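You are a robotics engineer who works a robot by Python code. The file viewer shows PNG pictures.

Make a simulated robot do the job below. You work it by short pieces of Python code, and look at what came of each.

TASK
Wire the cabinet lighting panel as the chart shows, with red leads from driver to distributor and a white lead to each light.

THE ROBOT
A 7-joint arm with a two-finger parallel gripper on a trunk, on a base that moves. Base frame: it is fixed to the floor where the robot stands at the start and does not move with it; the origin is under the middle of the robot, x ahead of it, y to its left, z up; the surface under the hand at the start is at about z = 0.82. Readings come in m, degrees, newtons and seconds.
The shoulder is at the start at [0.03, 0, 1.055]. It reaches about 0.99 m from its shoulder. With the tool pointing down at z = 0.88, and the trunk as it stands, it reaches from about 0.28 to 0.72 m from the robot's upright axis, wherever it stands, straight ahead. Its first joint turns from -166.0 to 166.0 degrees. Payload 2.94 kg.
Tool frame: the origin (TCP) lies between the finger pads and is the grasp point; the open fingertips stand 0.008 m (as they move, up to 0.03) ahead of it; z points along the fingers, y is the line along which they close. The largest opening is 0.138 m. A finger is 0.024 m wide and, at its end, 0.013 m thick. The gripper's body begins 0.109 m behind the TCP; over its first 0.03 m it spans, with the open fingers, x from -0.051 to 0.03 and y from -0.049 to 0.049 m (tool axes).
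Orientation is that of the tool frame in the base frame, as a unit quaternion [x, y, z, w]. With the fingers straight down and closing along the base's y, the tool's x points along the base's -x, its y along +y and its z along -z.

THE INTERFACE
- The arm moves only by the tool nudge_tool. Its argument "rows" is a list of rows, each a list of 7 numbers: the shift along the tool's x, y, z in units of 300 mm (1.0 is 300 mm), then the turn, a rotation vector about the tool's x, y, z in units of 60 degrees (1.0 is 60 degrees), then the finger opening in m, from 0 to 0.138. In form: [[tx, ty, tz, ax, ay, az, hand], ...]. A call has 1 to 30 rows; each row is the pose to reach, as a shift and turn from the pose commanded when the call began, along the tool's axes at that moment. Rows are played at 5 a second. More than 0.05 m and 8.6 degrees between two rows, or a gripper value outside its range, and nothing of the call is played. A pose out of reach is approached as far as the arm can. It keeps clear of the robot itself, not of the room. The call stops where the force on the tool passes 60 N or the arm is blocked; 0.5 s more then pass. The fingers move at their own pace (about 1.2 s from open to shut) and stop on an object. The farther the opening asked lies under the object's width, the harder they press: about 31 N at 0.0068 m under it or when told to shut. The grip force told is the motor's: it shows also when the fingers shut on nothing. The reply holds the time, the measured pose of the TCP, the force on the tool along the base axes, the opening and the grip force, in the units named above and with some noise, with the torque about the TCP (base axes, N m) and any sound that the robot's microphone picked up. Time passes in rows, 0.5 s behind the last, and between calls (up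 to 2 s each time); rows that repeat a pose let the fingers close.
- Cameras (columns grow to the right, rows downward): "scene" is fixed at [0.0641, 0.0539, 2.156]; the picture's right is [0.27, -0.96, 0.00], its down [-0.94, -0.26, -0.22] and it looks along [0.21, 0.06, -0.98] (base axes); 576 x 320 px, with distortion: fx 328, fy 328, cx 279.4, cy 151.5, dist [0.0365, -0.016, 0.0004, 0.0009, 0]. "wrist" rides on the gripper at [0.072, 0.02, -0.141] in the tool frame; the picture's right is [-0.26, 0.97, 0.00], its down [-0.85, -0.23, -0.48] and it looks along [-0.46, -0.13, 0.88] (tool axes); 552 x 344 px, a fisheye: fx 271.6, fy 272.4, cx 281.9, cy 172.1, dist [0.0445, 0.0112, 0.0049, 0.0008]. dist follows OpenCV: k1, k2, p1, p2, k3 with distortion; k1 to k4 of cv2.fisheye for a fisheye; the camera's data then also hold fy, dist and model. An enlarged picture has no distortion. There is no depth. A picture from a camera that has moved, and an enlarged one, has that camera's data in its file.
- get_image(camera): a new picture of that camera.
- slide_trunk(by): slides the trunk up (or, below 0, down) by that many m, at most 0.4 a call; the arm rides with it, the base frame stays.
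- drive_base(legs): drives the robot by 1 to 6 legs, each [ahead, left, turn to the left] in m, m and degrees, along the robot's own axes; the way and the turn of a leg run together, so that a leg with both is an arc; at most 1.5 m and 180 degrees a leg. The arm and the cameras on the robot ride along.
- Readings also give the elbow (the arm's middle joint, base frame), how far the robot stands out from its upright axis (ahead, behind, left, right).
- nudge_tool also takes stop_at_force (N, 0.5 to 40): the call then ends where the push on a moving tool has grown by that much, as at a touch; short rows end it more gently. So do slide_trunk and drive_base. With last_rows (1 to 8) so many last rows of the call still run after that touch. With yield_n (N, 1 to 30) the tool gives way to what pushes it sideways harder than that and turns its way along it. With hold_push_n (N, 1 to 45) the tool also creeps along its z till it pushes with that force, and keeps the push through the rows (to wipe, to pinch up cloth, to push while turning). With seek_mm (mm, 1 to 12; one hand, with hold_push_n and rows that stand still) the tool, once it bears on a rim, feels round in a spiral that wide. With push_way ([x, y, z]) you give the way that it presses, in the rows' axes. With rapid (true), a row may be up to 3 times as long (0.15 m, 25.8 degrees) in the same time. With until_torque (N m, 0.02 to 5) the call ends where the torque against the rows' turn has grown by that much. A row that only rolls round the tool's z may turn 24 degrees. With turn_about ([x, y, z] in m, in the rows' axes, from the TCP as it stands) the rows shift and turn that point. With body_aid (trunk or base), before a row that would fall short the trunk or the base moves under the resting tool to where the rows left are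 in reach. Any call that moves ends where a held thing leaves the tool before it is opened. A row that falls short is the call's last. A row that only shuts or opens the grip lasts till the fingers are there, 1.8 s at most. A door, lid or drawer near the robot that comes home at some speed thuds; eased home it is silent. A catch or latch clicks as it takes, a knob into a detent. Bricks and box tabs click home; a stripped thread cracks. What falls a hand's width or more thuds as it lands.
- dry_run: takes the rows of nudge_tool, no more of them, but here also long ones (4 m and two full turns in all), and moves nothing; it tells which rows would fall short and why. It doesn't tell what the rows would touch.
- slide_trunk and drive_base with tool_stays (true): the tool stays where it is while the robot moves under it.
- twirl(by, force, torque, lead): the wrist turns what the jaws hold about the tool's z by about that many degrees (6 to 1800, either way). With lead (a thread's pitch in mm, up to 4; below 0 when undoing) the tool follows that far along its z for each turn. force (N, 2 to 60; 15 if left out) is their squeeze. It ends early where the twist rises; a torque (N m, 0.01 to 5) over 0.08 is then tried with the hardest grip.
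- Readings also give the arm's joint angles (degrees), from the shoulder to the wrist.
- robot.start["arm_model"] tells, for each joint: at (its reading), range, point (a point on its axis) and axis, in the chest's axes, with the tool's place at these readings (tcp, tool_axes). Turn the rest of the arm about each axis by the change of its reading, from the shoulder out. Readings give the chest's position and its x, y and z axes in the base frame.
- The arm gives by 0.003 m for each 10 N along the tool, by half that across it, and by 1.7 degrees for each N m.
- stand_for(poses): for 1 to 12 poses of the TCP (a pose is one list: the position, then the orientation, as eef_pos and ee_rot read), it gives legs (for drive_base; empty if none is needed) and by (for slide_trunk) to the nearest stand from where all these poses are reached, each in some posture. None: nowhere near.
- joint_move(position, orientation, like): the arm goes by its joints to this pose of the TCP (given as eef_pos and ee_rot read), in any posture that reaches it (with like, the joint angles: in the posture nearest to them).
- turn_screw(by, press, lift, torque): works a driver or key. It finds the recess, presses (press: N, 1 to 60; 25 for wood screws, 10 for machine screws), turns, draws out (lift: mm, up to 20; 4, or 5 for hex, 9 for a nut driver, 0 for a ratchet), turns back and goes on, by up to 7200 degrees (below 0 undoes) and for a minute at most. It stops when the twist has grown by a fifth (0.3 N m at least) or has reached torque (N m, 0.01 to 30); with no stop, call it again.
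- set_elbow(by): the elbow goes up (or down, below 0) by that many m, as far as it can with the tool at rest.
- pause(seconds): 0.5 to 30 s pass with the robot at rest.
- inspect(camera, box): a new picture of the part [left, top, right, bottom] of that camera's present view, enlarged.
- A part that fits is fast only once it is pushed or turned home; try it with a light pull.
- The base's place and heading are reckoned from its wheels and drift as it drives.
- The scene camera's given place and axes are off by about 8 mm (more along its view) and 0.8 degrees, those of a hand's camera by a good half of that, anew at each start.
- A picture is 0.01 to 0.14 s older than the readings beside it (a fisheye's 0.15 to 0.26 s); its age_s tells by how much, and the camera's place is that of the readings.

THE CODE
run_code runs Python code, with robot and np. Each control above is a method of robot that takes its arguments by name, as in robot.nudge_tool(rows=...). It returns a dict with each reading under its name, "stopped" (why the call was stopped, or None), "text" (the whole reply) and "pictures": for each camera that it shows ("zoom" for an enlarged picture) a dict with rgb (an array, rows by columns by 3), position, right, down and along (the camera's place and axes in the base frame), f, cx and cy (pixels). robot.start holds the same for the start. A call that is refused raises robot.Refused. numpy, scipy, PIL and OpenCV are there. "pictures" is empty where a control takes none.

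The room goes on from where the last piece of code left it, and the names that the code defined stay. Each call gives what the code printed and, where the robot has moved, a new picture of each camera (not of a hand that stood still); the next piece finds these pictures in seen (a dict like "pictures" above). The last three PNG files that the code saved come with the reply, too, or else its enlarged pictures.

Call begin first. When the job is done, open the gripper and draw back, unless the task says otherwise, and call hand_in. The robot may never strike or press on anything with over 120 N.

Request:
begin()

```text
The code runs in /workdir/runs/start0.
time_s: 0.0
eef_pos: [0.2184, 0.3336, 1.1646]
ee_rot: [0.001, 1.0, 0.001, 0.001]
contact_force: [-0.6, 0.5, 0.4]
ft_torque: [-0.01, 0.02, 0.02]
finger_gap: 0.1381
finger_force: 0.1
joint angles: [-41.7, -0.5, 18.7, 92.5, 0.1, 87.8, 60.4]
elbow: [0.0464, 0.0283, 1.4149]
trunk travel left (down, up): [-0.275, 0.179]
robot x, y, heading: [-0.0042, 0.0003, 0.2]
stands out: [0.283, 0.283, 0.426, 0.283]
chest position: [0.0003, 0.0001, 1.0534]
chest axes: [[1.0, 0.0, 0.0], [0.0, 1.0, 0.0], [0.0, 0.0, 1.0]]
at 0 s; pictures: scene, wrist
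```

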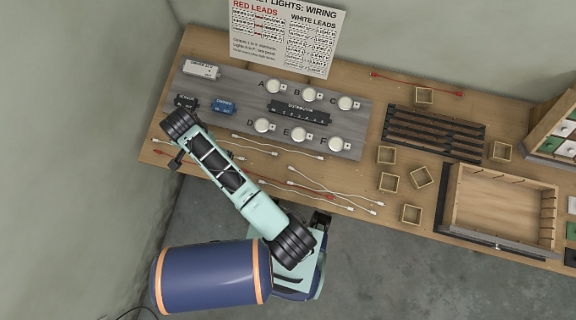

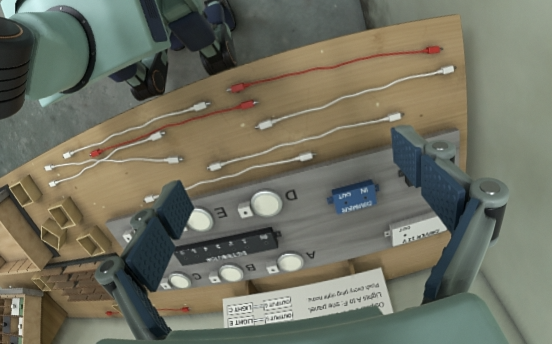

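```python
print(robot.start.keys())
print(robot.start['arm_model'])
from PIL import Image
import cv2
r=robot.inspect(camera='scene',box=[215,0,360,85])
print(r['text'])
Image.fromarray(r['pictures']['zoom']['rgb']).save('a.png')
r=robot.inspect(camera='scene',box=[160,50,380,172])
Image.fromarray(r['pictures']['zoom']['rgb']).save('b.png')
r=robot.inspect(camera='scene',box=[140,110,400,235])
Image.fromarray(r['pictures']['zoom']['rgb']).save('c.png')
print({k:v for k,v in r['pictures']['zoom'].items() if k!='rgb'})
print({k:v for k,v in robot.start['pictures']['wrist'].items() if k!='rgb'})
```

```text
dict_keys(['stopped', 'text', 'time_s', 'eef_pos', 'ee_rot', 'contact_force', 'ft_torque', 'finger_gap', 'finger_force', 'joint angles', 'elbow', 'trunk travel left (down, up)', 'robot x, y, heading', 'stands out', 'chest position', 'chest axes', 'pictures', 'arm_model'])
{'at': [-41.65, -0.46, 18.71, 92.55, 0.1, 87.78, 60.45], 'range': [[-164.0, 164.0], [-84.0, 118.0], [-147.0, 147.0], [2.0, 147.0], [-164.0, 164.0], [-115.0, 115.0], [-172.0, 172.0]], 'point': [[0.03, 0.0, -0.14], [0.03, 0.0, 0.0], [0.0294, -0.0006, 0.108], [0.0447, 0.0278, 0.3603], [0.1006, 0.1262, 0.3903], [0.2183, 0.3329, 0.3815], [0.2184, 0.333, 0.3115]], 'axis': [[0.0, 0.0, -1.0], [-0.6646, 0.7472, 0.0], [-0.006, -0.0054, 1.0], [-0.8692, 0.4945, -0.0026], [0.4942, 0.8686, -0.0368], [-0.8692, 0.4945, -0.0009], [0.0017, 0.0012, -1.0]], 'slides': [False, False, False, False, False, False, False], 'tcp': [0.2187, 0.3332, 0.1095], 'tool_axes': [[-1.0, 0.0015, -0.0016], [0.0015, 1.0, 0.0012], [0.0017, 0.0012, -1.0]]}
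3.80 times; it has an f, cx and cy of its own
{'position': array([0.0641, 0.0539, 2.156 ]), 'right': array([ 0.2669, -0.9637,  0.    ]), 'down': array([-0.9412, -0.2606, -0.2151]), 'along': array([ 0.2073,  0.0574, -0.9766]), 'f': 730.5, 'cx': 308.8, 'cy': 113.4, 'age_s': 0.084}
{'position': array([0.1457, 0.3528, 1.307 ]), 'right': array([0.2645, 0.9644, 0.001 ]), 'down': array([ 0.8475, -0.2329,  0.4769]), 'along': array([ 0.4601, -0.1253, -0.879 ]), 'f': 271.6, 'cx': 281.9, 'cy': 172.1, 'fy': 272.4, 'dist': array([0.0445, 0.0112, 0.0049, 0.0008]), 'model': 'fisheye', 'age_s': 0.196}
at 0 s; pictures: a.png, b.png, c.png
```

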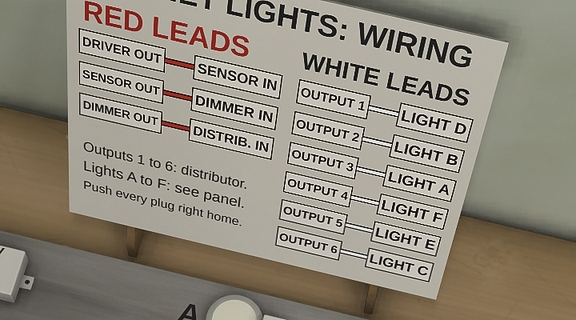

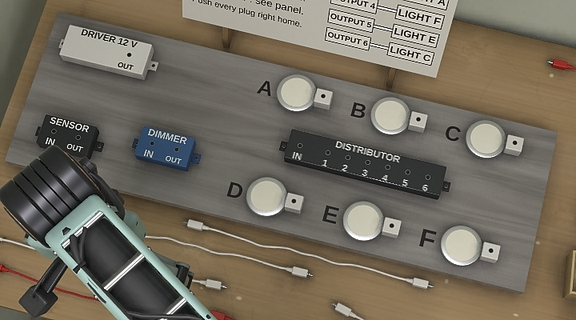

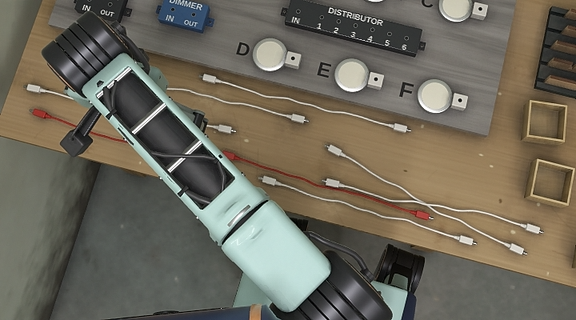

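```python
r=robot.inspect(camera='wrist',box=[190,60,330,170])
print(r['text'])
Image.fromarray(r['pictures']['zoom']['rgb']).save('a.png')
r=robot.inspect(camera='wrist',box=[170,170,310,290])
Image.fromarray(r['pictures']['zoom']['rgb']).save('b.png')
r=robot.inspect(camera='scene',box=[350,55,500,140])
Image.fromarray(r['pictures']['zoom']['rgb']).save('c.png')
print(r['pictures']['zoom']['rgb'].shape)
```

```text
3.65 times; it has an f, cx and cy of its own
(320, 576, 3)
at 0 s; pictures: a.png, b.png, c.png
```

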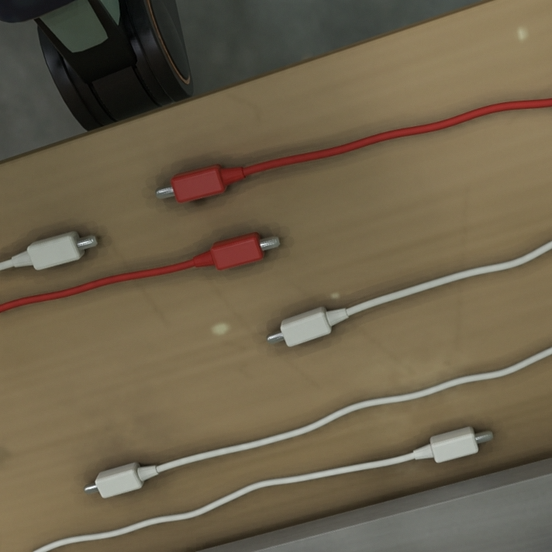

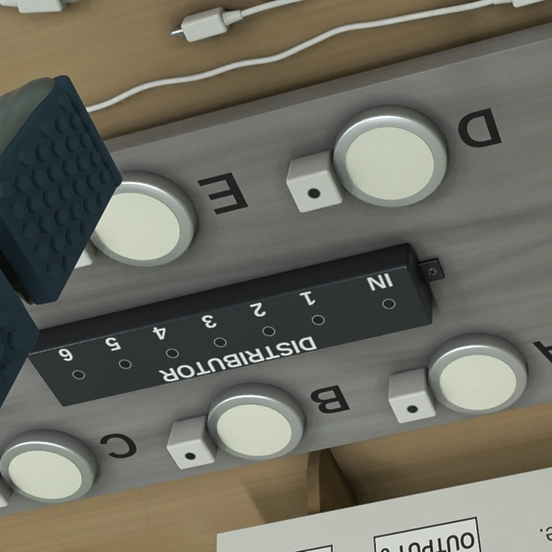

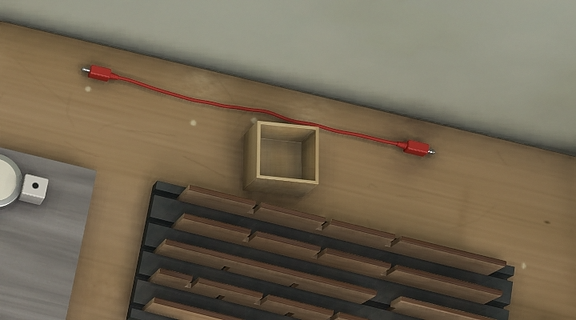

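```python
from scipy.spatial.transform import Rotation as Rot, Slerp
np.set_printoptions(precision=4,suppress=True,linewidth=150)
def ray(pic,u,v):
    f=pic['f']; fy=pic.get('fy',f)
    if 'dist' in pic and pic['dist'] is not None:
        K=np.array([[f,0,pic['cx']],[0,fy,pic['cy']],[0,0,1.]])
        p=np.array([[[u,v]]],float)
        if pic.get('model')=='fisheye':
            x,y=cv2.fisheye.undistortPoints(p,K,np.array(pic['dist'],float))[0,0]
        else:
            x,y=cv2.undistortPoints(p,K,np.array(pic['dist'],float))[0,0]
    else:
        x=(u-pic['cx'])/f; y=(v-pic['cy'])/fy
    d=np.array(pic['along'])+x*np.array(pic['right'])+y*np.array(pic['down'])
    return np.array(pic['position'],float),d/np.linalg.norm(d)
def onz(pic,u,v,z):
    o,d=ray(pic,u,v); return o+d*(z-o[2])/d[2]
def proj(pic,P):
    P=np.atleast_2d(P)-np.array(pic['position'])
    c=np.stack([P@pic['right'],P@pic['down'],P@pic['along']],1)
    f=pic['f']; fy=pic.get('fy',f)
    K=np.array([[f,0,pic['cx']],[0,fy,pic['cy']],[0,0,1.]])
    if 'dist' in pic and pic['dist'] is not None:
        if pic.get('model')=='fisheye':
            uv,_=cv2.fisheye.projectPoints(c[:,None,:],np.zeros(3),np.zeros(3),K,np.array(pic['dist'],float))
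        else:
            uv,_=cv2.projectPoints(c[:,None,:],np.zeros(3),np.zeros(3),K,np.array(pic['dist'],float))
        return uv[:,0,:]
    return np.stack([c[:,0]/c[:,2]*f+pic['cx'],c[:,1]/c[:,2]*fy+pic['cy']],1)
S=robot.start['pictures']['scene']; W=robot.start['pictures']['wrist']
print({k:v for k,v in S.items() if k!='rgb'})
for n,(u,v,z) in dict(tabFL=(137,160,.82),tabBL=(188,23,.82),tabF2=(500,258,.82),tabB2=(520,98,.82),panFL=(163,110,.835),panBL=(183,54,.835),panBR=(374,99,.835),panFR=(360,161,.835),
   drv=(210,70,.86),A=(284,88,.855),B=(320,95,.855),C=(356,104,.855),D=(272,127,.855),E=(310,136,.855),F=(348,145,.855),IN=(275,105,.86),o6=(323,117,.86),
   red3a=(375,74,.825),red3b=(460,94,.825),box=(424,96,.85),chartBL=(232,56,.9),chartBR=(326,79,.9)).items():
    print(n,onz(S,u,v,z))
for n,(u,v) in dict(r1a=(237,89),r1b=(433,49),r2a=(247,105),r2b=(96,152),w1a=(264,125),w1b=(447,69),w2a=(215,166),w2b=(394,117),w3a=(306,157),w3b=(152,199)).items():
    print(n,onz(W,u,v,.825))
import time
```

```text
{'position': array([0.0641, 0.0539, 2.156 ]), 'right': array([ 0.2669, -0.9637,  0.    ]), 'down': array([-0.9412, -0.2606, -0.2151]), 'along': array([ 0.2073,  0.0574, -0.9766]), 'f': 328.0, 'cx': 279.4, 'cy': 151.5, 'fy': 328.0, 'dist': array([ 0.0365, -0.016 ,  0.0004,  0.0009,  0.    ]), 'model': 'radial', 'age_s': 0.084}
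tabFL [0.1564 0.6891 0.82  ]
tabBL [0.8119 0.691  0.82  ]
tabF2 [ 0.1706 -0.7935  0.82  ]
tabB2 [ 0.8456 -0.7911  0.82  ]
panFL [0.3863 0.6535 0.835 ]
panBL [0.6539 0.6565 0.835 ]
panBR [ 0.6725 -0.1953  0.835 ]
panFR [ 0.3941 -0.1965  0.835 ]
drv [0.6033 0.5105 0.86  ]
A [0.611  0.1852 0.855 ]
B [0.6209 0.0306 0.855 ]
C [ 0.6218 -0.124   0.855 ]
D [0.4319 0.1875 0.855 ]
E [0.4365 0.0268 0.855 ]
F [ 0.4409 -0.1315  0.855 ]
IN [0.5258 0.2008 0.86  ]
o6 [ 0.5282 -0.0047  0.86  ]
red3a [ 0.7913 -0.177   0.825 ]
red3b [ 0.7951 -0.544   0.825 ]
box [ 0.7336 -0.3907  0.85  ]
chartBL [0.6714 0.4276 0.9   ]
chartBR [0.676  0.0246 0.9   ]
r1a [0.2145 0.2513 0.825 ]
r1b [0.2238 0.6203 0.825 ]
r2a [0.2479 0.2595 0.825 ]
r2b [ 0.2389 -0.1026  0.825 ]
w1a [0.2932 0.2783 0.825 ]
w1b [0.2662 0.6472 0.825 ]
w2a [0.3485 0.1569 0.825 ]
w2b [0.3391 0.5241 0.825 ]
w3a [0.3781 0.3387 0.825 ]
w3b [ 0.3865 -0.0224  0.825 ]
at 0 s; pictures: none, as the robot has not moved
```

```python
ST={'r':robot.start,'grip':0.138}
def upd(r):
    if 'eef_pos' in r: ST['r']=r
    return r
def pose(r=None):
    r=r or ST['r']; return np.array(r['eef_pos'],float),Rot.from_quat(r['ee_rot']).as_matrix()
def brief(r):
    p,R=pose(r)
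    print('t',r.get('time_s'),'p',p,'z',R[:,2].round(3),'y',R[:,1].round(3),'F',r['contact_force'],'gap',r['finger_gap'],r['finger_force'],'J',r['joint angles'],'stop',r['stopped'])
def mkrows(p0,R0,wps,grip,step=0.03,ang=7.0):
    rows=[]; pa,Ra=p0,R0
    for (pb,Rb) in wps:
        pb=np.array(pb,float)
        rv=Rot.from_matrix(Ra.T@Rb).as_rotvec()
        n=max(1,int(np.ceil(np.linalg.norm(pb-pa)/step-1e-9)),int(np.ceil(np.degrees(np.linalg.norm(rv))/ang-1e-9)))
        for i in range(1,n+1):
            s=i/n; p=pa+(pb-pa)*s; R=Ra@Rot.from_rotvec(rv*s).as_matrix()
            rows.append((p,R))
        pa,Ra=pb,Rb
    return rows
def rel(p0,R0,prs,grip):
    return [list(map(float,np.r_[R0.T@(p-p0)/0.3,np.degrees(Rot.from_matrix(R0.T@R).as_rotvec())/60,grip])) for p,R in prs]
def go(p=None,R=None,grip=None,step=0.03,ang=7.0,via=(),quiet=False,hold=0,**kw):
    p0,R0=pose()
    if p is None: p=p0
    if R is None: R=R0
    if grip is not None: ST['grip']=grip
    prs=mkrows(p0,R0,list(via)+[(p,R)],ST['grip'],step,ang)
    prs+= [prs[-1]]*hold
    while prs:
        p0,R0=pose()
        n=min(len(prs),30)
        while n>1 and np.degrees(Rot.from_matrix(R0.T@prs[n-1][1]).magnitude())>170: n-=1
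        r=upd(robot.nudge_tool(rows=rel(p0,R0,prs[:n],ST['grip']),**kw)); prs=prs[n:]
        if r['stopped']: break
    if not quiet or r['stopped']: brief(r)
    return r
def dry(p,R,via=()):
    p0,R0=pose()
    r=robot.dry_run(rows=rel(p0,R0,list(via)+[(np.array(p,float),R)],ST['grip'])); print(r['text']); return r
def Rdown(yaw=0,tilt=0):
    # yaw 0: tool x -> -X, y -> +Y. tilt>0: fingers lean toward the tool's -x (base +X at yaw 0)
    R=np.array([[-1,0,0],[0,1,0],[0,0,-1.]])
    return Rot.from_euler('z',yaw,degrees=True).as_matrix()@R@Rot.from_euler('y',-tilt,degrees=True).as_matrix()
print(Rdown(0,30))
r=robot.get_image(camera='wrist'); print(r.keys()); print(r['text'])
dry([0.45,0.40,1.0],Rdown(0,-20))
```

```text
[[-0.866  0.     0.5  ]
 [ 0.     1.     0.   ]
 [-0.5    0.    -0.866]]
dict_keys(['stopped', 'text', 'taken', 'pictures'])
taken
every row is in reach
at 0 s; pictures: scene, wrist
```

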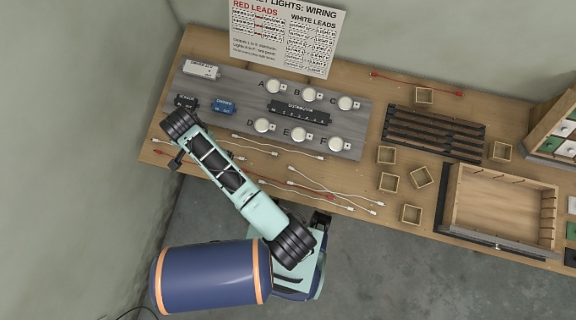

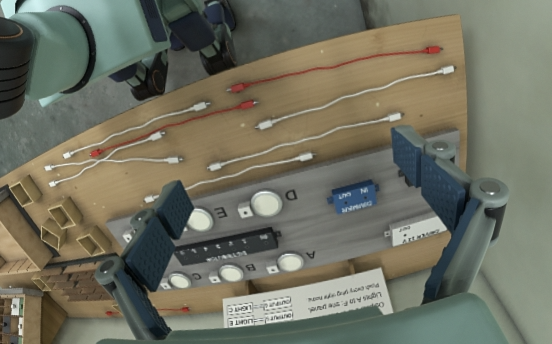

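```python
VIEWS=[]
def snap(name=None):
    pic=robot.get_image(camera='wrist')['pictures']['wrist']
    return pic
def zoom(box,fn=None,cam='wrist'):
    z=robot.inspect(camera=cam,box=[int(round(b)) for b in box])['pictures']['zoom']
    if fn: Image.fromarray(z['rgb']).save(fn)
    return z
def zoomat(P,half=40,fn=None,pic=None,cam='wrist'):
    pic=pic or robot.get_image(camera=cam)['pictures'][cam]
    u,v=proj(pic,P)[0]
    H,Wd=pic['rgb'].shape[:2]
    return zoom([max(0,u-half),max(0,v-half),min(Wd,u+half),min(H,v+half)],fn,cam)
r=go([0.42,0.42,1.02],Rdown(0,0))
print(r['text'])
z=zoomat([0.52,0.47,0.85],90,'a.png')
```

```text
t 2.3 p [0.4218 0.4195 1.0197] z [-0.002  0.    -1.   ] y [ 0.002  1.    -0.   ] F [-0.1, -0.5, -0.5] gap 0.1381 0.1 J [-38.5, 33.9, 14.0, 69.6, -7.9, 77.5, 52.0] stop None
time_s: 2.3
eef_pos: [0.4218, 0.4195, 1.0197]
ee_rot: [0.001, 1.0, 0.0, -0.001]
contact_force: [-0.1, -0.5, -0.5]
ft_torque: [0.0, -0.04, -0.03]
finger_gap: 0.1381
finger_force: 0.1
joint angles: [-38.5, 33.9, 14.0, 69.6, -7.9, 77.5, 52.0]
elbow: [0.2007, 0.1476, 1.3329]
joints allow a turn about the tool's z of: [130.0, -250.0]
trunk travel left (down, up): [-0.275, 0.179]
robot x, y, heading: [-0.0042, 0.0003, 0.2]
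stands out: [0.473, 0.283, 0.513, 0.283]
chest position: [0.0002, 0.0001, 1.0534]
chest axes: [[1.0, 0.0, 0.0001], [0.0, 1.0, 0.0001], [-0.0001, -0.0001, 1.0]]
at 2 s; pictures: scene, wrist, a.png
```

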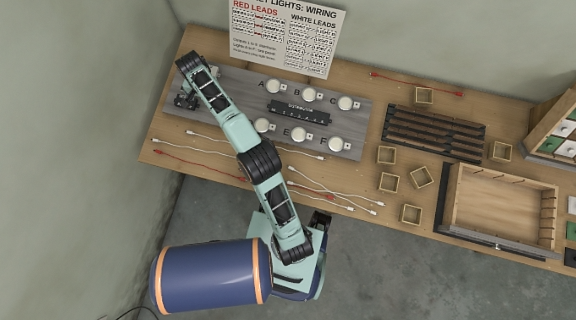

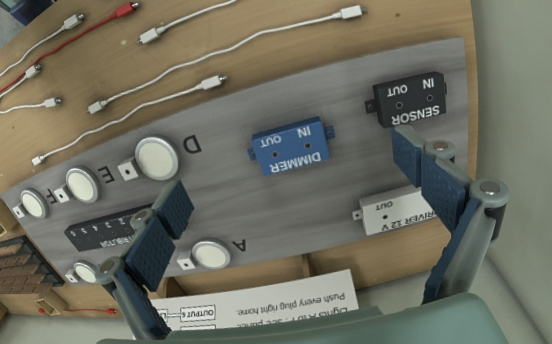

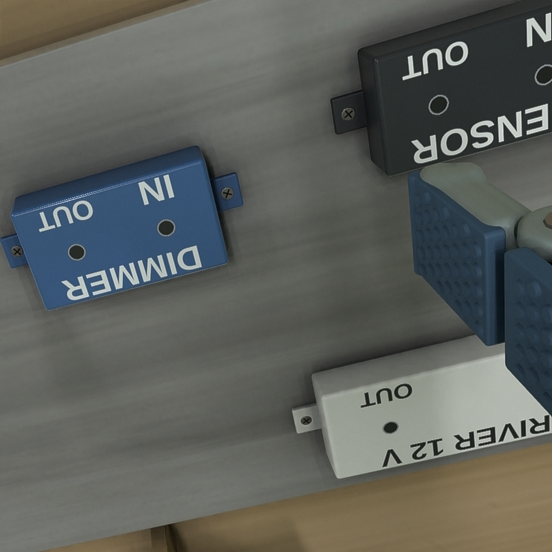

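```python
from scipy import ndimage as ndi
def projn(pic,P):
    P=np.asarray(P,float)-np.array(pic['position'])
    x=P@pic['right']; y=P@pic['down']; zc=P@pic['along']
    f=pic['f']; fy=pic.get('fy',f)
    if pic.get('model')=='fisheye':
        rr=np.hypot(x,y)+1e-12; th=np.arctan2(rr,zc); k=pic['dist']
        td=th*(1+k[0]*th**2+k[1]*th**4+k[2]*th**6+k[3]*th**8)
        return np.stack([f*td*x/rr+pic['cx'],fy*td*y/rr+pic['cy']],-1)
    a=x/zc; b=y/zc
    if pic.get('model')=='radial':
        k=pic['dist']; r2=a*a+b*b; s=1+k[0]*r2+k[1]*r2*r2+k[4]*r2**3
        a,b=a*s+2*k[2]*a*b+k[3]*(r2+2*a*a), b*s+k[2]*(r2+2*b*b)+2*k[3]*a*b
    return np.stack([f*a+pic['cx'],fy*b+pic['cy']],-1)
def rect(pic,c,hx,hy,res):
    # top-down view: up = +x, left = +y
    nx=int(round(hx/res)); ny=int(round(hy/res))
    X=c[0]-np.arange(-nx,nx+1)*res; Y=c[1]-np.arange(-ny,ny+1)*res
    G=np.stack(np.broadcast_arrays(X[:,None],Y[None,:],np.array(c[2])),-1)
    uv=projn(pic,G).astype(np.float32)
    return cv2.remap(np.ascontiguousarray(pic['rgb']),uv[...,0],uv[...,1],cv2.INTER_LINEAR),G
def findhole(z,c,h=0.014,res=0.00015,rad=0.0031):
    im,G=rect(z,c,h,h,res); g=ndi.gaussian_filter(im.astype(float).mean(2),1.0)
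    g=np.log(g+15)
    n=g.shape[0]; best=None
    yy,xx=np.mgrid[0:n,0:n]
    for rd in (rad-0.0004,rad-0.0002,rad,rad+0.0002,rad+0.0004):
        D=[]
        for a in np.linspace(0,2*np.pi,24,endpoint=False):
            s,cc=np.sin(a),np.cos(a)
            o=ndi.shift(g,(-s*(rd+0.0003)/res,-cc*(rd+0.0003)/res),order=1,mode='nearest')
            i=ndi.shift(g,(-s*(rd-0.0003)/res,-cc*(rd-0.0003)/res),order=1,mode='nearest')
            D.append(o-i)
        D=np.sort(np.array(D),0); sc=D[:16].mean(0)
        k=np.unravel_index(np.argmax(sc),sc.shape)
        if best is None or sc[k]>best[0]: best=(sc[k],k,rd,sc)
    s,k,rd,sc=best
    w=np.clip(sc-0.7*s,0,None)*((yy-k[0])**2+(xx-k[1])**2<36)
    ky,kx=((w*yy).sum()/w.sum(),(w*xx).sum()/w.sum()) if s>0 else k
    P=G[0,0]+np.array([-ky*res,-kx*res,0])
    im=im.copy(); cv2.circle(im,(int(round(kx)),int(round(ky))),int(rd/res)+6,(255,0,0),1)
    return P,s,rd,im
def tile(ims,cols=6):
    h=max(i.shape[0] for i in ims); w=max(i.shape[1] for i in ims)
    rows=(len(ims)+cols-1)//cols; T=np.zeros((rows*h,min(cols,len(ims))*w,3),np.uint8)
    for k,i in enumerate(ims): T[k//cols*h:k//cols*h+i.shape[0],k%cols*w:k%cols*w+i.shape[1]]=i
    return T
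def save(im,fn): Image.fromarray(im).save(fn)
Wp=seen['wrist']
SOCK={}
for n,(u,v) in dict(drv=(385,216),sIN=(430,98),sOUT=(399,105),dIN=(307,146),dOUT=(276,154),A=(186,262),D=(128,171)).items():
    SOCK[n]=onz(Wp,u,v,0.86); print(n,SOCK[n])
im,G=rect(Wp,[0.45,0.3,0.86],0.3,0.42,0.001); save(im,'a.png')
```

```text
drv [0.6153 0.523  0.86  ]
sIN [0.4547 0.5967 0.86  ]
sOUT [0.4552 0.5546 0.86  ]
dIN [0.4796 0.4353 0.86  ]
dOUT [0.4801 0.3963 0.86  ]
A [0.6289 0.1971 0.86  ]
D [0.4488 0.1907 0.86  ]
at 2 s; pictures: a.png
```

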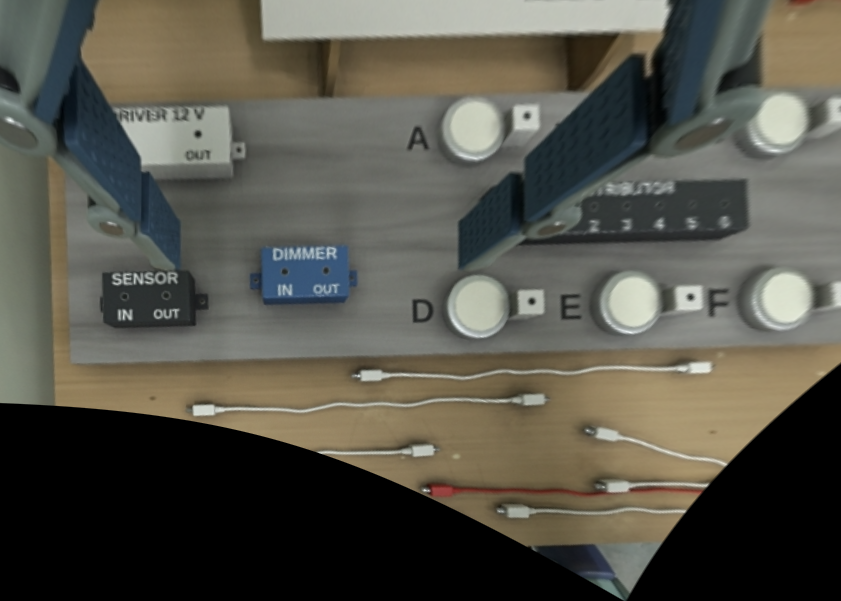

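```python
for k,y in zip(['IN','1','2','3','4','5','6'],[0.205,0.161,0.128,0.095,0.062,0.029,-0.004]): SOCK[k]=np.array([0.542,y,0.86])
SOCK['B']=np.array([0.634,0.036,0.86]); SOCK['C']=np.array([0.635,-0.12,0.86]); SOCK['E']=np.array([0.452,0.031,0.86]); SOCK['F']=np.array([0.455,-0.125,0.86])
OBS=[]
def meta(p): return {k:v for k,v in p.items() if k!='rgb'}
def observe(names,h=0.014):
    pic=robot.get_image(camera='wrist')['pictures']['wrist']; out=[]; ims=[]
    for n in names:
        u,v=projn(pic,SOCK[n])
        if not(15<u<537 and 15<v<329): continue
        u=np.clip(u,46,552-46); v=np.clip(v,46,344-46)
        z=zoom([u-46,v-46,u+46,v+46])
        P,s,rd,im=findhole(z,SOCK[n],h)
        cv2.putText(im,f'{len(OBS)} {n} {s:.2f}',(2,14),0,0.5,(255,255,0),1)
        OBS.append(dict(n=n,m=meta(z),w=meta(pic),uv=projn(z,P),s=s,pose=pose(),P=P)); ims.append(im)
        print(len(OBS)-1,n,P,round(s,2),rd)
    return ims
robot.pause(seconds=0.5)
ims=observe(['drv','sIN','sOUT','dIN','dOUT','A','D','E'])
go([0.47,0.52,0.97],Rdown(0,0),hold=1)
ims+=observe(['drv','sIN','sOUT','dIN','dOUT'])
go([0.47,0.45,0.97],Rdown(-60,0),hold=1)
ims+=observe(['drv','sIN','sOUT','dIN','dOUT'])
save(tile(ims),'a.png')
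```

```text
0 drv [0.616  0.5215 0.86  ] 0.74 0.0033
1 sIN [0.4536 0.5953 0.86  ] 0.95 0.0033
2 sOUT [0.4546 0.5537 0.86  ] 0.9 0.0033
3 dIN [0.4784 0.4351 0.86  ] 0.79 0.0033
4 dOUT [0.4793 0.3937 0.86  ] 0.8 0.0033
5 A [0.6342 0.192  0.86  ] 0.68 0.0033
6 D [0.4482 0.1872 0.86  ] 0.77 0.0033
7 E [0.4521 0.0275 0.86  ] 0.7 0.0031
t 4.3 p [0.4684 0.522  0.9703] z [ 0.002 -0.    -1.   ] y [0.002 1.    0.   ] F [-0.1, 0.0, -0.5] gap 0.1381 0.1 J [-47.0, 61.6, 12.2, 27.1, -10.8, 91.8, 52.6] stop None
8 drv [0.6164 0.5183 0.86  ] 0.8 0.0033
9 sIN [0.4514 0.5929 0.86  ] 0.91 0.0033
10 sOUT [0.4524 0.5508 0.86  ] 1.0 0.0033
11 dIN [0.4765 0.4307 0.86  ] 0.71 0.0033
12 dOUT [0.4775 0.3889 0.86  ] 0.75 0.0033
t 6.7 p [0.4703 0.4482 0.9696] z [-0.002  0.001 -1.   ] y [ 0.866  0.5   -0.001] F [0.0, 0.3, 0.4] gap 0.1381 0.0 J [-44.4, 45.0, 2.3, 57.6, -1.6, 77.4, 106.3] stop None
13 drv [0.6113 0.5134 0.86  ] 0.75 0.0033
14 dIN [0.4724 0.4255 0.86  ] 0.9 0.0033
15 dOUT [0.4736 0.3836 0.86  ] 0.54 0.0033
at 7 s; pictures: scene, wrist, a.png
```

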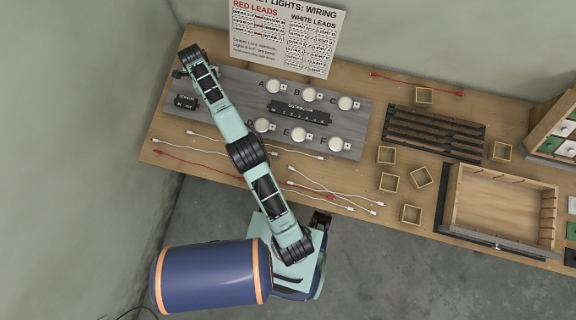

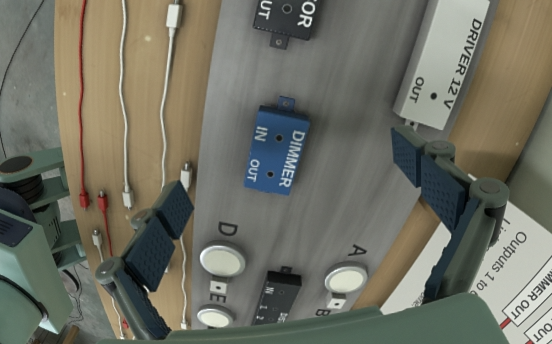

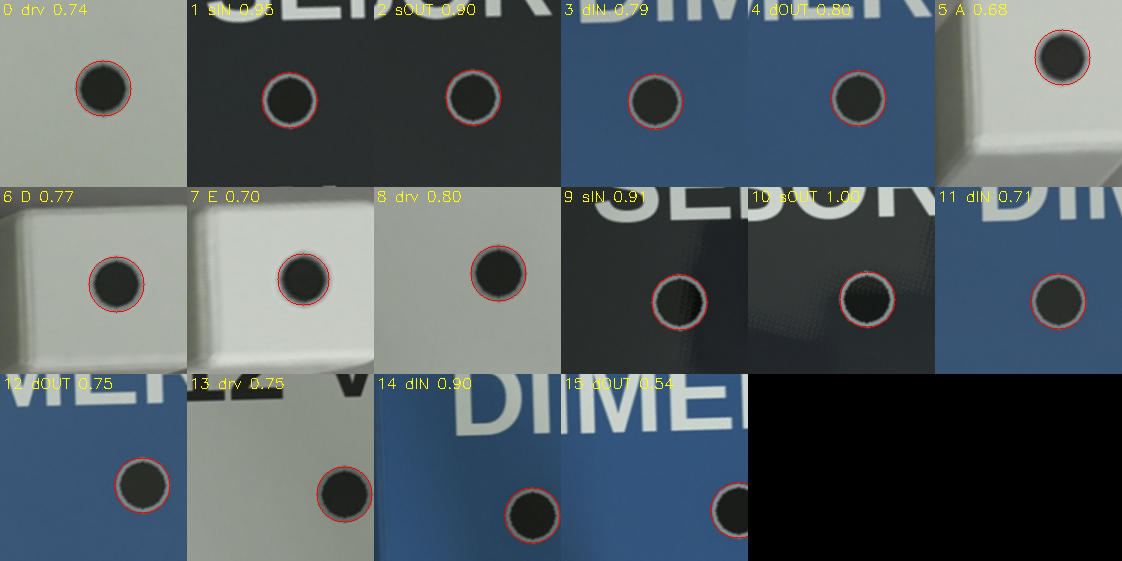

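```python
OBS[15]['bad']=True
for n in SOCK: SOCK[n]=SOCK[n]+[-0.004,-0.006,0]
def still(): return upd(robot.pause(seconds=0.5))
ims=[]
go([0.47,0.45,0.98],Rdown(60,0)); still()
ims+=observe(['drv','sIN','sOUT','dIN','dOUT'],0.016)
go([0.47,0.42,0.98],Rdown(90,30)); still()
ims+=observe(['drv','sIN','sOUT','dIN','dOUT'],0.016)
go([0.48,0.16,0.98],Rdown(0,0)); still()
ims+=observe(['IN','1','2','3','4','5','6','A','B','D','E'],0.015)
go([0.48,-0.04,0.98],Rdown(0,0)); still()
ims+=observe(['3','4','5','6','B','C','E','F'],0.015)
save(tile(ims),'a.png')
```

```text
t 10.7 p [0.4713 0.4502 0.98  ] z [ 0.005 -0.001 -1.   ] y [-0.87   0.494 -0.005] F [-0.5, 0.0, 0.4] gap 0.1381 0.0 J [-34.3, 46.7, 24.0, 56.0, -17.7, 80.2, -6.0] stop None
16 drv [0.6106 0.5295 0.86  ] 0.72 0.0033
17 sIN [0.4471 0.6037 0.86  ] 0.78 0.0033
18 sOUT [0.4483 0.562  0.86  ] 0.67 0.0033
19 dIN [0.4724 0.4425 0.86  ] 0.63 0.0033
20 dOUT [0.4736 0.4009 0.86  ] 0.8 0.0033
t 13.1 p [0.4684 0.4199 0.9813] z [-0.008  0.5   -0.866] y [-1.    -0.01   0.003] F [0.2, 0.3, 0.4] gap 0.1381 0.1 J [0.7, 36.7, 48.6, 90.5, -4.1, 44.2, -50.8] stop None
21 drv [0.6177 0.5039 0.86  ] 0.01 0.0029
22 sIN [0.4616 0.5761 0.86  ] 0.27 0.0035
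23 sOUT [0.4648 0.5645 0.86  ] 0.09 0.0026999999999999997
24 dIN [0.4916 0.4394 0.86  ] 0.08 0.0026999999999999997
25 dOUT [0.4908 0.402  0.86  ] 0.14 0.0026999999999999997
t 16.8 p [0.4791 0.1585 0.9791] z [ 0.     0.002 -1.   ] y [0.008 1.    0.002] F [-1.0, -0.3, -0.2] gap 0.1381 0.0 J [-5.2, 19.8, 17.6, 98.5, -6.5, 62.6, 25.2] stop None
26 IN [0.5397 0.2137 0.86  ] 0.39 0.0035
27 1 [0.5407 0.1664 0.86  ] 0.83 0.0033
28 2 [0.5416 0.1331 0.86  ] 0.8 0.0033
29 3 [0.5426 0.0998 0.86  ] 0.79 0.0033
30 4 [0.5434 0.0665 0.86  ] 0.76 0.0033
31 5 [0.5442 0.0331 0.86  ] 0.81 0.0033
32 6 [ 0.536  -0.0223  0.86  ] 0.05 0.0026999999999999997
33 A [0.6336 0.2013 0.86  ] 0.67 0.0033
34 B [0.6376 0.0401 0.86  ] 0.85 0.0033
35 D [0.4462 0.1963 0.86  ] 1.18 0.0033
36 E [0.4505 0.0346 0.86  ] 1.09 0.0033
t 19.1 p [ 0.4797 -0.0384  0.9795] z [ 0.     0.002 -1.   ] y [0.002 1.    0.002] F [-0.5, 0.6, -0.1] gap 0.1381 0.2 J [13.6, 15.5, 10.1, 103.9, -2.8, 60.9, -2.3] stop None
37 3 [0.5365 0.078  0.86  ] 0.02 0.0026999999999999997
38 4 [0.5444 0.0411 0.86  ] 0.34 0.0035
39 5 [0.5453 0.008  0.86  ] 0.34 0.0033
40 6 [ 0.5408 -0.0216  0.86  ] 0.04 0.0035
41 B [0.6358 0.032  0.86  ] 0.04 0.0026999999999999997
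42 C [ 0.6415 -0.113   0.86  ] 0.48 0.0033
43 E [0.4597 0.0274 0.86  ] 0.05 0.0026999999999999997
44 F [ 0.4552 -0.1182  0.86  ] 0.71 0.0033
at 20 s; pictures: scene, wrist, a.png
```

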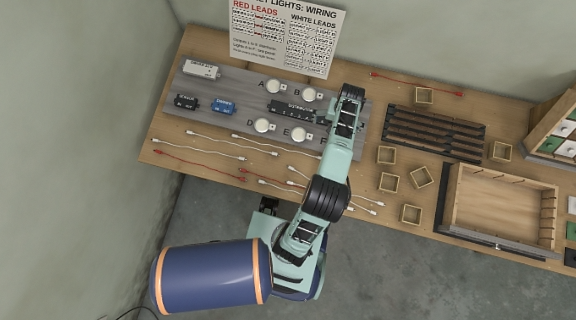

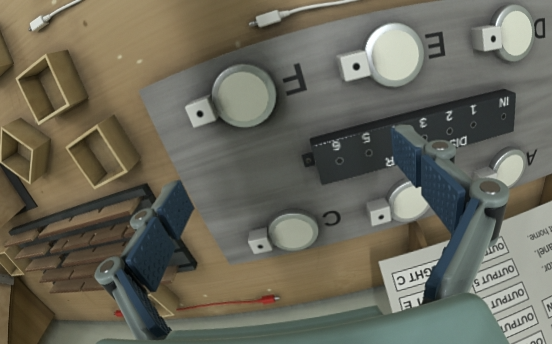

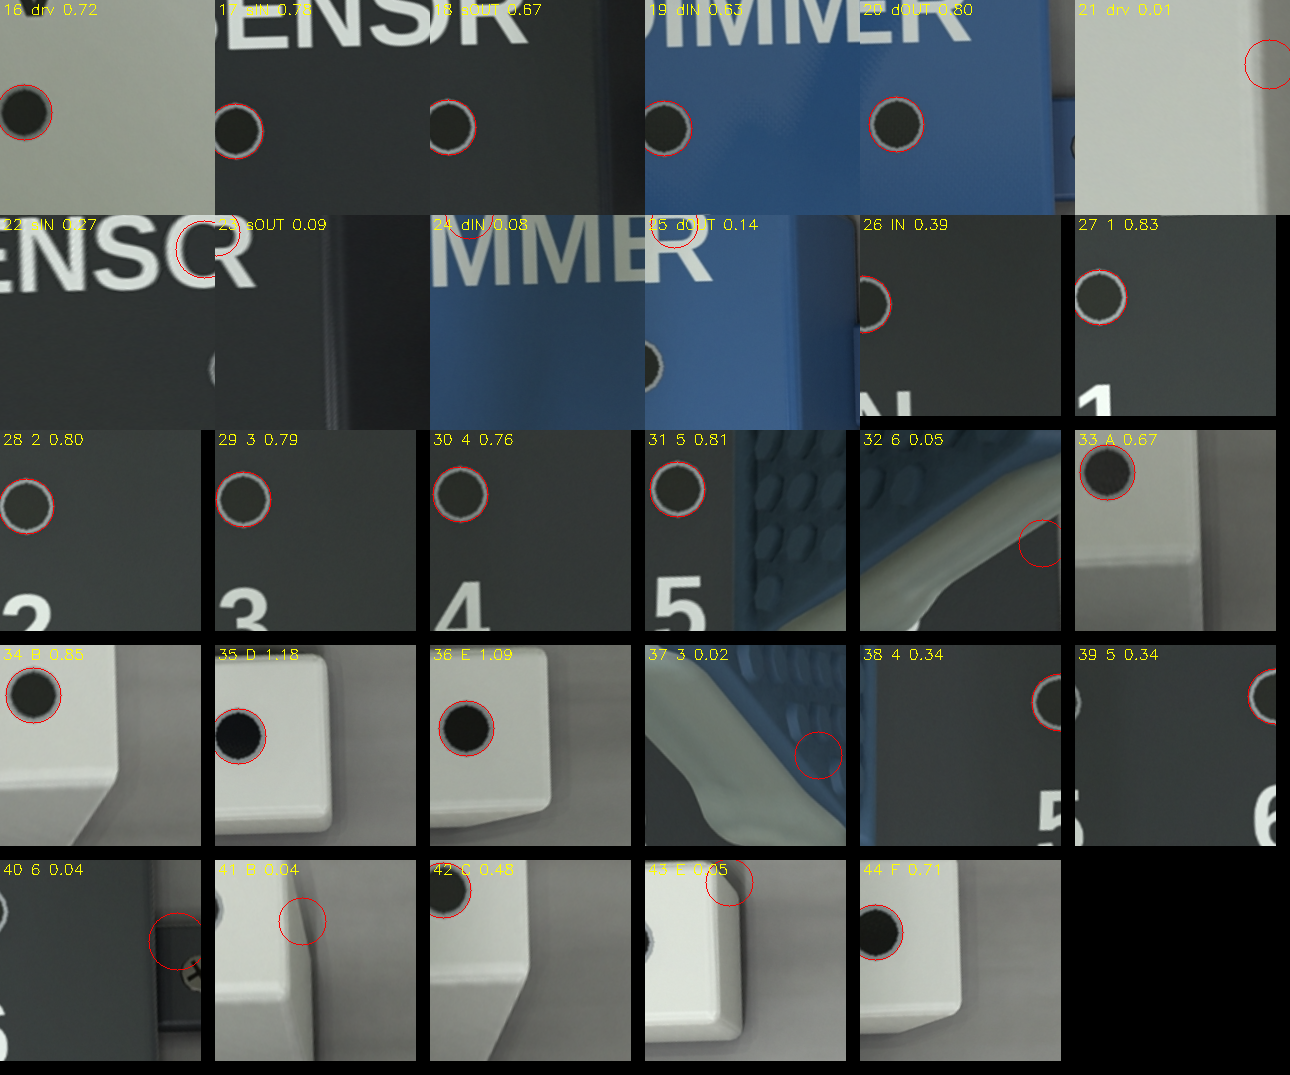

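```python
from scipy.optimize import least_squares
for i in [21,22,23,24,25,26,32,37,38,39,40,41,43]: OBS[i]['bad']=True
CAL=np.zeros(6)
def corr(m,w,cal=None):
    cal=CAL if cal is None else cal
    Rw=np.stack([w['right'],w['down'],w['along']],1)
    D=Rw@Rot.from_rotvec(cal[3:]).as_matrix()@Rw.T
    o=dict(m); o['position']=np.array(m['position'])+Rw@cal[:3]
    for k in ('right','down','along'): o[k]=D@np.array(m[k])
    return o
def bundle(verbose=True):
    global CAL
    obs=[o for o in OBS if not o.get('bad')]
    names=sorted({o['n'] for o in obs})
    def res(x):
        cal=x[:6]; P=dict(zip(names,x[6:].reshape(-1,3))); r=[]
        for o in obs:
            m=corr(o['m'],o['w'],cal); d=np.linalg.norm(P[o['n']]-m['position'])
            r+=list((projn(m,P[o['n']])-o['uv'])/m['f']*d/0.0004)
        r+=list(cal[:3]/0.005)+list(cal[3:]/0.01)
        r+=[(P[n][2]-0.865)/0.02 for n in names]
        for grp in (['IN','1','2','3','4','5','6'],list('ABCDEF'),['sIN','sOUT'],['dIN','dOUT']):
            g=[n for n in grp if n in P]
            if g:
                mz=np.mean([P[n][2] for n in g]); r+=[(P[n][2]-mz)/0.0002 for n in g]
        return np.array(r)
    x0=np.r_[CAL,np.concatenate([SOCK[n] for n in names])]
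    s=least_squares(res,x0,loss='soft_l1',x_scale=0.001)
    CAL=s.x[:6]
    for n,p in zip(names,s.x[6:].reshape(-1,3)): SOCK[n]=p.copy()
    r=s.fun[:2*len(obs)].reshape(-1,2)*0.4
    cov=np.linalg.inv(s.jac.T@s.jac)
    print('cal mm',CAL[:3]*1000,'deg',np.degrees(CAL[3:]),'sd',np.sqrt(np.diag(cov))[:6]*1000,'rms mm',np.sqrt((r**2).mean()),'max',np.abs(r).max())
    if verbose:
        for n in names: print(n,SOCK[n],sum(o['n']==n for o in obs))
    return r
r=bundle(); print(r.round(1).tolist())
```

```text
cal mm [-1.6633 -5.585  -0.5896] deg [ 0.21   -0.0971 -0.1247] sd [0.6396 2.096  3.5992 2.7114 2.0075 1.2706] rms mm 0.24781547763549053 max 0.5747160857530534
1 [0.5303 0.1663 0.865 ] 1
2 [0.5312 0.134  0.865 ] 1
3 [0.5322 0.1017 0.865 ] 1
4 [0.533  0.0693 0.865 ] 1
5 [0.5339 0.0369 0.865 ] 1
A [0.618  0.2001 0.8673] 2
B [0.6221 0.0451 0.8673] 1
C [ 0.6258 -0.1096  0.8673] 1
D [0.4384 0.1949 0.8674] 2
E [0.4427 0.0395 0.8673] 2
F [ 0.447  -0.1151  0.8673] 1
dIN [0.4673 0.4347 0.868 ] 4
dOUT [0.4682 0.3947 0.868 ] 3
drv [0.6016 0.519  0.8659] 4
sIN [0.4431 0.5901 0.8666] 3
sOUT [0.4442 0.5498 0.8667] 3
[[0.5, 0.4], [0.4, -0.5], [0.2, -0.4], [0.0, 0.1], [-0.1, 0.0], [-0.0, -0.0], [0.1, -0.4], [-0.2, -0.0], [0.1, -0.4], [-0.4, 0.5], [-0.0, 0.4], [0.2, 0.5], [0.3, 0.3], [-0.5, 0.0], [-0.5, -0.1], [-0.6, 0.1], [-0.1, 0.0], [-0.2, -0.2], [0.0, -0.2], [0.2, -0.5], [0.0, 0.0], [0.0, 0.0], [0.0, 0.0], [0.0, -0.0], [0.0, -0.0], [0.0, 0.0], [0.0, 0.0], [-0.1, 0.3], [0.3, 0.1], [0.0, -0.0], [0.0, -0.0]]
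at 20 s; pictures: none, as the robot has not moved
```

```python
SOCK['IN']=np.array([0.529,0.212,0.865]); SOCK['6']=np.array([0.535,0.0045,0.865])
def observe(names,h=0.008,thr=0.5):
    pic=robot.get_image(camera='wrist')['pictures']['wrist']; ims=[]
    pc=corr(meta(pic),meta(pic))
    for n in names:
        u,v=projn(pc,SOCK[n])
        if not(15<u<537 and 15<v<300): continue
        u=np.clip(u,46,552-46); v=np.clip(v,46,344-46)
        z=zoom([u-46,v-46,u+46,v+46]); zc=corr(z,meta(pic))
        P,s,rd,im=findhole(zc,SOCK[n],h)
        cv2.putText(im,f'{len(OBS)} {n} {s:.2f}',(2,14),0,0.4,(255,255,0),1)
        if s>thr:
            OBS.append(dict(n=n,m=meta(z),w=meta(pic),uv=projn(zc,P),s=s,pose=pose(),P=P))
            print(len(OBS)-1,n,((P-SOCK[n])*1000).round(1)[:2],round(s,2),end=' | ')
            ims.append(im)
    print()
    return ims
allS=['IN','1','2','3','4','5','6','A','B','C','D','E','F']
still(); ims=observe(allS)
for p,R in [([0.50,0.0,0.96],Rdown(90,-35)),([0.50,0.05,0.96],Rdown(90,30)),([0.50,0.08,0.97],Rdown(0,25)),([0.50,0.08,0.96],Rdown(-80,25)),([0.50,0.12,0.96],Rdown(-80,-35))]:
    go(p,R); still(); ims+=observe(allS); bundle(False)
save(tile(ims,10),'a.png')
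r=bundle()
```

```text
45 IN [-0.1  1.9] 0.9 | 46 1 [-0.2  2. ] 0.87 | 47 2 [-0.1  2. ] 0.87 | 48 5 [-0.2  2.1] 0.72 | 49 6 [-0.4  2.2] 0.8 | 50 B [-0.5 -0.3] 0.81 | 51 C [-0.1  0.1] 0.77 | 52 D [-0.4  0.8] 0.91 | 53 E [-0.2  0.5] 1.01 | 54 F [-0.1 -0. ] 1.07 | 
t 23.2 p [0.4998 0.0011 0.9598] z [ 0.005 -0.575 -0.818] y [-1.    -0.009 -0.   ] F [-0.5, -0.2, 0.2] gap 0.1381 0.2 J [-1.8, 28.0, 21.6, 99.6, -43.9, 75.3, -48.3] stop None
55 3 [ 0.4 -2.8] 0.73 | 56 4 [ 0.5 -2.8] 0.67 | 57 5 [ 0.6 -2.9] 1.23 | 58 6 [ 0.4 -3.1] 0.72 | 59 B [ 2.4 -4.9] 0.61 | 60 E [ 0.5 -4.2] 1.24 | 61 F [ 0.2 -6.4] 0.63 | 
cal mm [-1.3493 -2.0243 -7.485 ] deg [ 0.0641 -0.0916 -0.0858] sd [0.369  0.5701 0.8344 2.0172 1.0942 0.751 ] rms mm 0.26824375195363337 max 1.0386977539028392
t 26.3 p [0.5004 0.0498 0.9605] z [ 0.002  0.504 -0.864] y [-1.     0.002 -0.001] F [-0.1, -0.3, -0.5] gap 0.1381 0.0 J [40.8, 28.1, 39.0, 102.6, 15.1, 58.4, -103.1] stop None
62 IN [ 0.1 -4. ] 0.66 | 63 1 [ 0.2 -3.5] 0.79 | 64 2 [ 0.1 -3.2] 0.89 | 65 3 [-0.1 -3.1] 0.92 | 66 4 [-0.  -2.9] 0.93 | 67 5 [ 0.1 -2.9] 0.91 | 68 6 [ 0.  -2.9] 0.7 | 69 A [-0.2 -4.5] 0.69 | 70 B [ 0.4 -3.2] 0.65 | 71 D [ 0.3 -4.1] 0.76 | 72 E [-0.2 -2.8] 0.78 | 
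cal mm [-1.8709 -2.8244 -5.0635] deg [-0.0352 -0.064  -0.0456] sd [0.3047 0.4264 0.2014 1.3851 0.95   0.58  ] rms mm 0.30757879917618014 max 1.3507333389792044
t 29.8 p [0.5002 0.0799 0.9702] z [ 0.425  0.001 -0.905] y [-0.004  1.    -0.001] F [-0.4, 0.0, 0.0] gap 0.1381 0.0 J [6.9, 5.9, 20.4, 123.4, -16.4, 27.4, 25.9] stop None
73 IN [0.4 0.9] 0.88 | 74 1 [0.5 0.7] 0.84 | 75 2 [0.4 0.5] 0.82 | 76 3 [0.3 0.4] 0.73 | 77 4 [0.5 0.2] 0.69 | 78 5 [0.6 0. ] 0.72 | 79 6 [ 0.4 -0.2] 0.75 | 80 B [0.7 0.3] 0.8 | 81 E [ 0.1 -0.2] 1.23 | 82 F [ 0.2 -1.2] 0.82 | 
cal mm [-2.2538 -3.221  -5.1809] deg [-0.1152 -0.0003 -0.027 ] sd [0.3126 0.3958 0.1958 1.3241 1.0196 0.5747] rms mm 0.3110461078473847 max 1.3077223722684526
t 33.0 p [0.5018 0.0802 0.9592] z [ 0.069 -0.417 -0.906] y [ 0.986  0.164 -0.   ] F [-0.1, -0.6, -0.2] gap 0.1381 0.1 J [-14.5, 24.6, 11.1, 98.9, -31.3, 67.4, 120.2] stop None
83 2 [ 0.5 -0.7] 0.77 | 84 3 [ 0.5 -0.8] 0.77 | 85 4 [ 0.6 -0.7] 0.92 | 86 5 [ 0.7 -0.7] 0.97 | 87 6 [ 0.8 -0.7] 0.97 | 88 B [ 1.  -0.4] 0.83 | 89 C [ 2.2 -1. ] 0.61 | 90 E [ 0.6 -1. ] 0.89 | 
cal mm [-2.5467 -3.393  -5.1426] deg [-0.157   0.0227 -0.036 ] sd [0.2866 0.383  0.1961 1.2765 0.9893 0.5951] rms mm 0.3586154100170939 max 1.5916477022271311
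t 35.7 p [0.4974 0.1216 0.9594] z [-0.103  0.562 -0.821] y [0.983 0.183 0.001] F [0.4, -0.5, -0.5] gap 0.1381 0.0 J [22.7, 28.6, 24.7, 99.2, 25.5, 63.5, 66.2] stop None
91 IN [-0.9 -1.4] 0.81 | 92 1 [-0.9 -0.9] 1.02 | 93 2 [-1.  -0.6] 0.86 | 94 3 [-1.3 -0.5] 0.78 | 95 4 [-1.3 -0.4] 1.04 | 96 5 [-1.3 -0.2] 1.26 | 97 A [-1.4 -0.7] 0.87 | 98 B [-1.7 -0.4] 0.71 | 99 D [-0.5 -1. ] 0.62 | 100 E [-0.8 -0.2] 0.79 | 
cal mm [-2.0347 -3.5836 -5.1251] deg [-0.13  -0.054 -0.097] sd [0.253  0.3797 0.1673 1.3141 0.8227 0.6416] rms mm 0.42895515256249234 max 1.729715116451448
cal mm [-2.0347 -3.5836 -5.1251] deg [-0.13  -0.054 -0.097] sd [0.253  0.3797 0.1673 1.3141 0.8227 0.6416] rms mm 0.4289551565746681 max 1.729715397317088
1 [0.53   0.166  0.8732] 5
2 [0.531  0.1339 0.8732] 6
3 [0.5322 0.1018 0.8731] 6
4 [0.5331 0.0698 0.8732] 6
5 [0.5339 0.0378 0.8732] 7
6 [0.535  0.0057 0.8731] 5
A [0.6194 0.1992 0.8732] 4
B [0.6241 0.0443 0.8731] 7
C [ 0.6277 -0.1103  0.8731] 3
D [0.4391 0.1946 0.8732] 5
E [0.4436 0.0392 0.8732] 8
F [ 0.4478 -0.116   0.8733] 4
IN [0.5287 0.2111 0.8732] 4
dIN [0.4676 0.4348 0.8754] 4
dOUT [0.4686 0.3952 0.8754] 3
drv [0.5996 0.5181 0.8755] 4
sIN [0.4437 0.5891 0.8745] 3
sOUT [0.4448 0.5491 0.8745] 3
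at 36 s; pictures: scene, wrist, a.png
```

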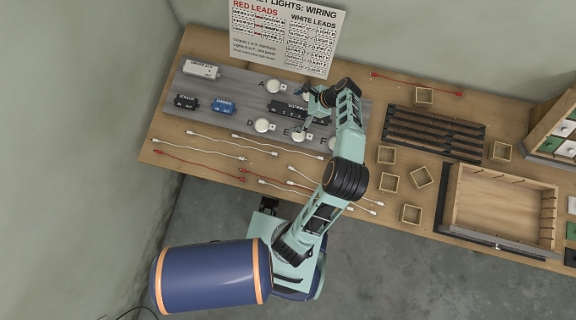

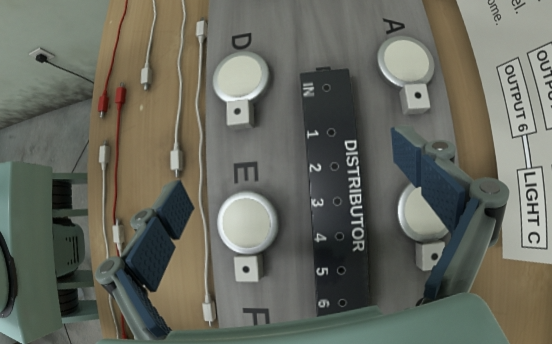

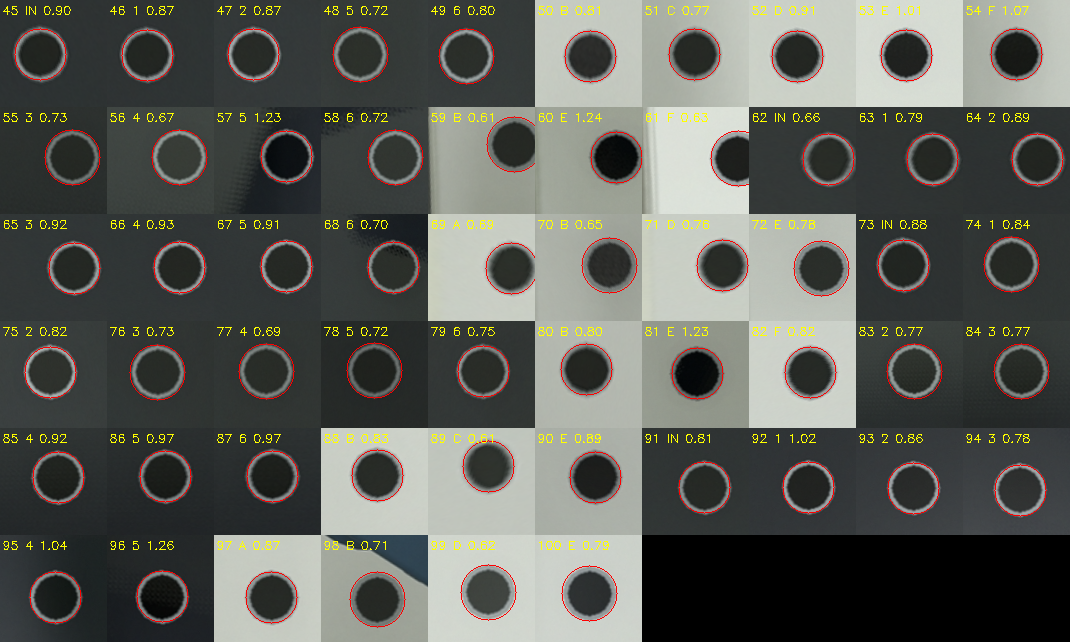

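```python
def cpic():
    p=robot.get_image(camera='wrist')['pictures']['wrist']; return corr(p,meta(p))
def czoom(box,fn=None):
    p=robot.get_image(camera='wrist')['pictures']['wrist']
    z=zoom(box,fn); return corr(z,meta(p))
def czat(P,half=46,fn=None):
    p=robot.get_image(camera='wrist')['pictures']['wrist']; pc=corr(meta(p),meta(p))
    u,v=projn(pc,P); u=np.clip(u,half,552-half); v=np.clip(v,half,344-half)
    z=zoom([u-half,v-half,u+half,v+half],fn); return corr(z,meta(p))
go([0.42,0.0,1.02],Rdown(0,0),grip=0.014)
go([0.36,-0.05,1.02],Rdown(0,-25)); still()
P1=cpic(); im,G=rect(P1,[0.30,-0.05,0.826],0.17,0.36,0.0007); save(im,'a.png')
z=czoom([200,130,380,310],'b.png')
```

```text
t 39.2 p [ 0.42   -0.0002  1.0211] z [-0.002  0.006 -1.   ] y [0.002 1.    0.006] F [0.9, 0.0, -0.1] gap 0.0138 0.1 J [30.2, 4.7, 31.5, 111.2, -2.4, 64.9, 2.4] stop None
t 40.5 p [ 0.3623 -0.0498  1.0188] z [-0.424 -0.005 -0.906] y [ 0.005  1.    -0.007] F [0.9, 0.6, -1.0] gap 0.0138 0.1 J [30.1, 16.0, 28.4, 102.7, -8.1, 88.5, 1.3] stop None
at 41 s; pictures: scene, wrist, a.png, b.png
```

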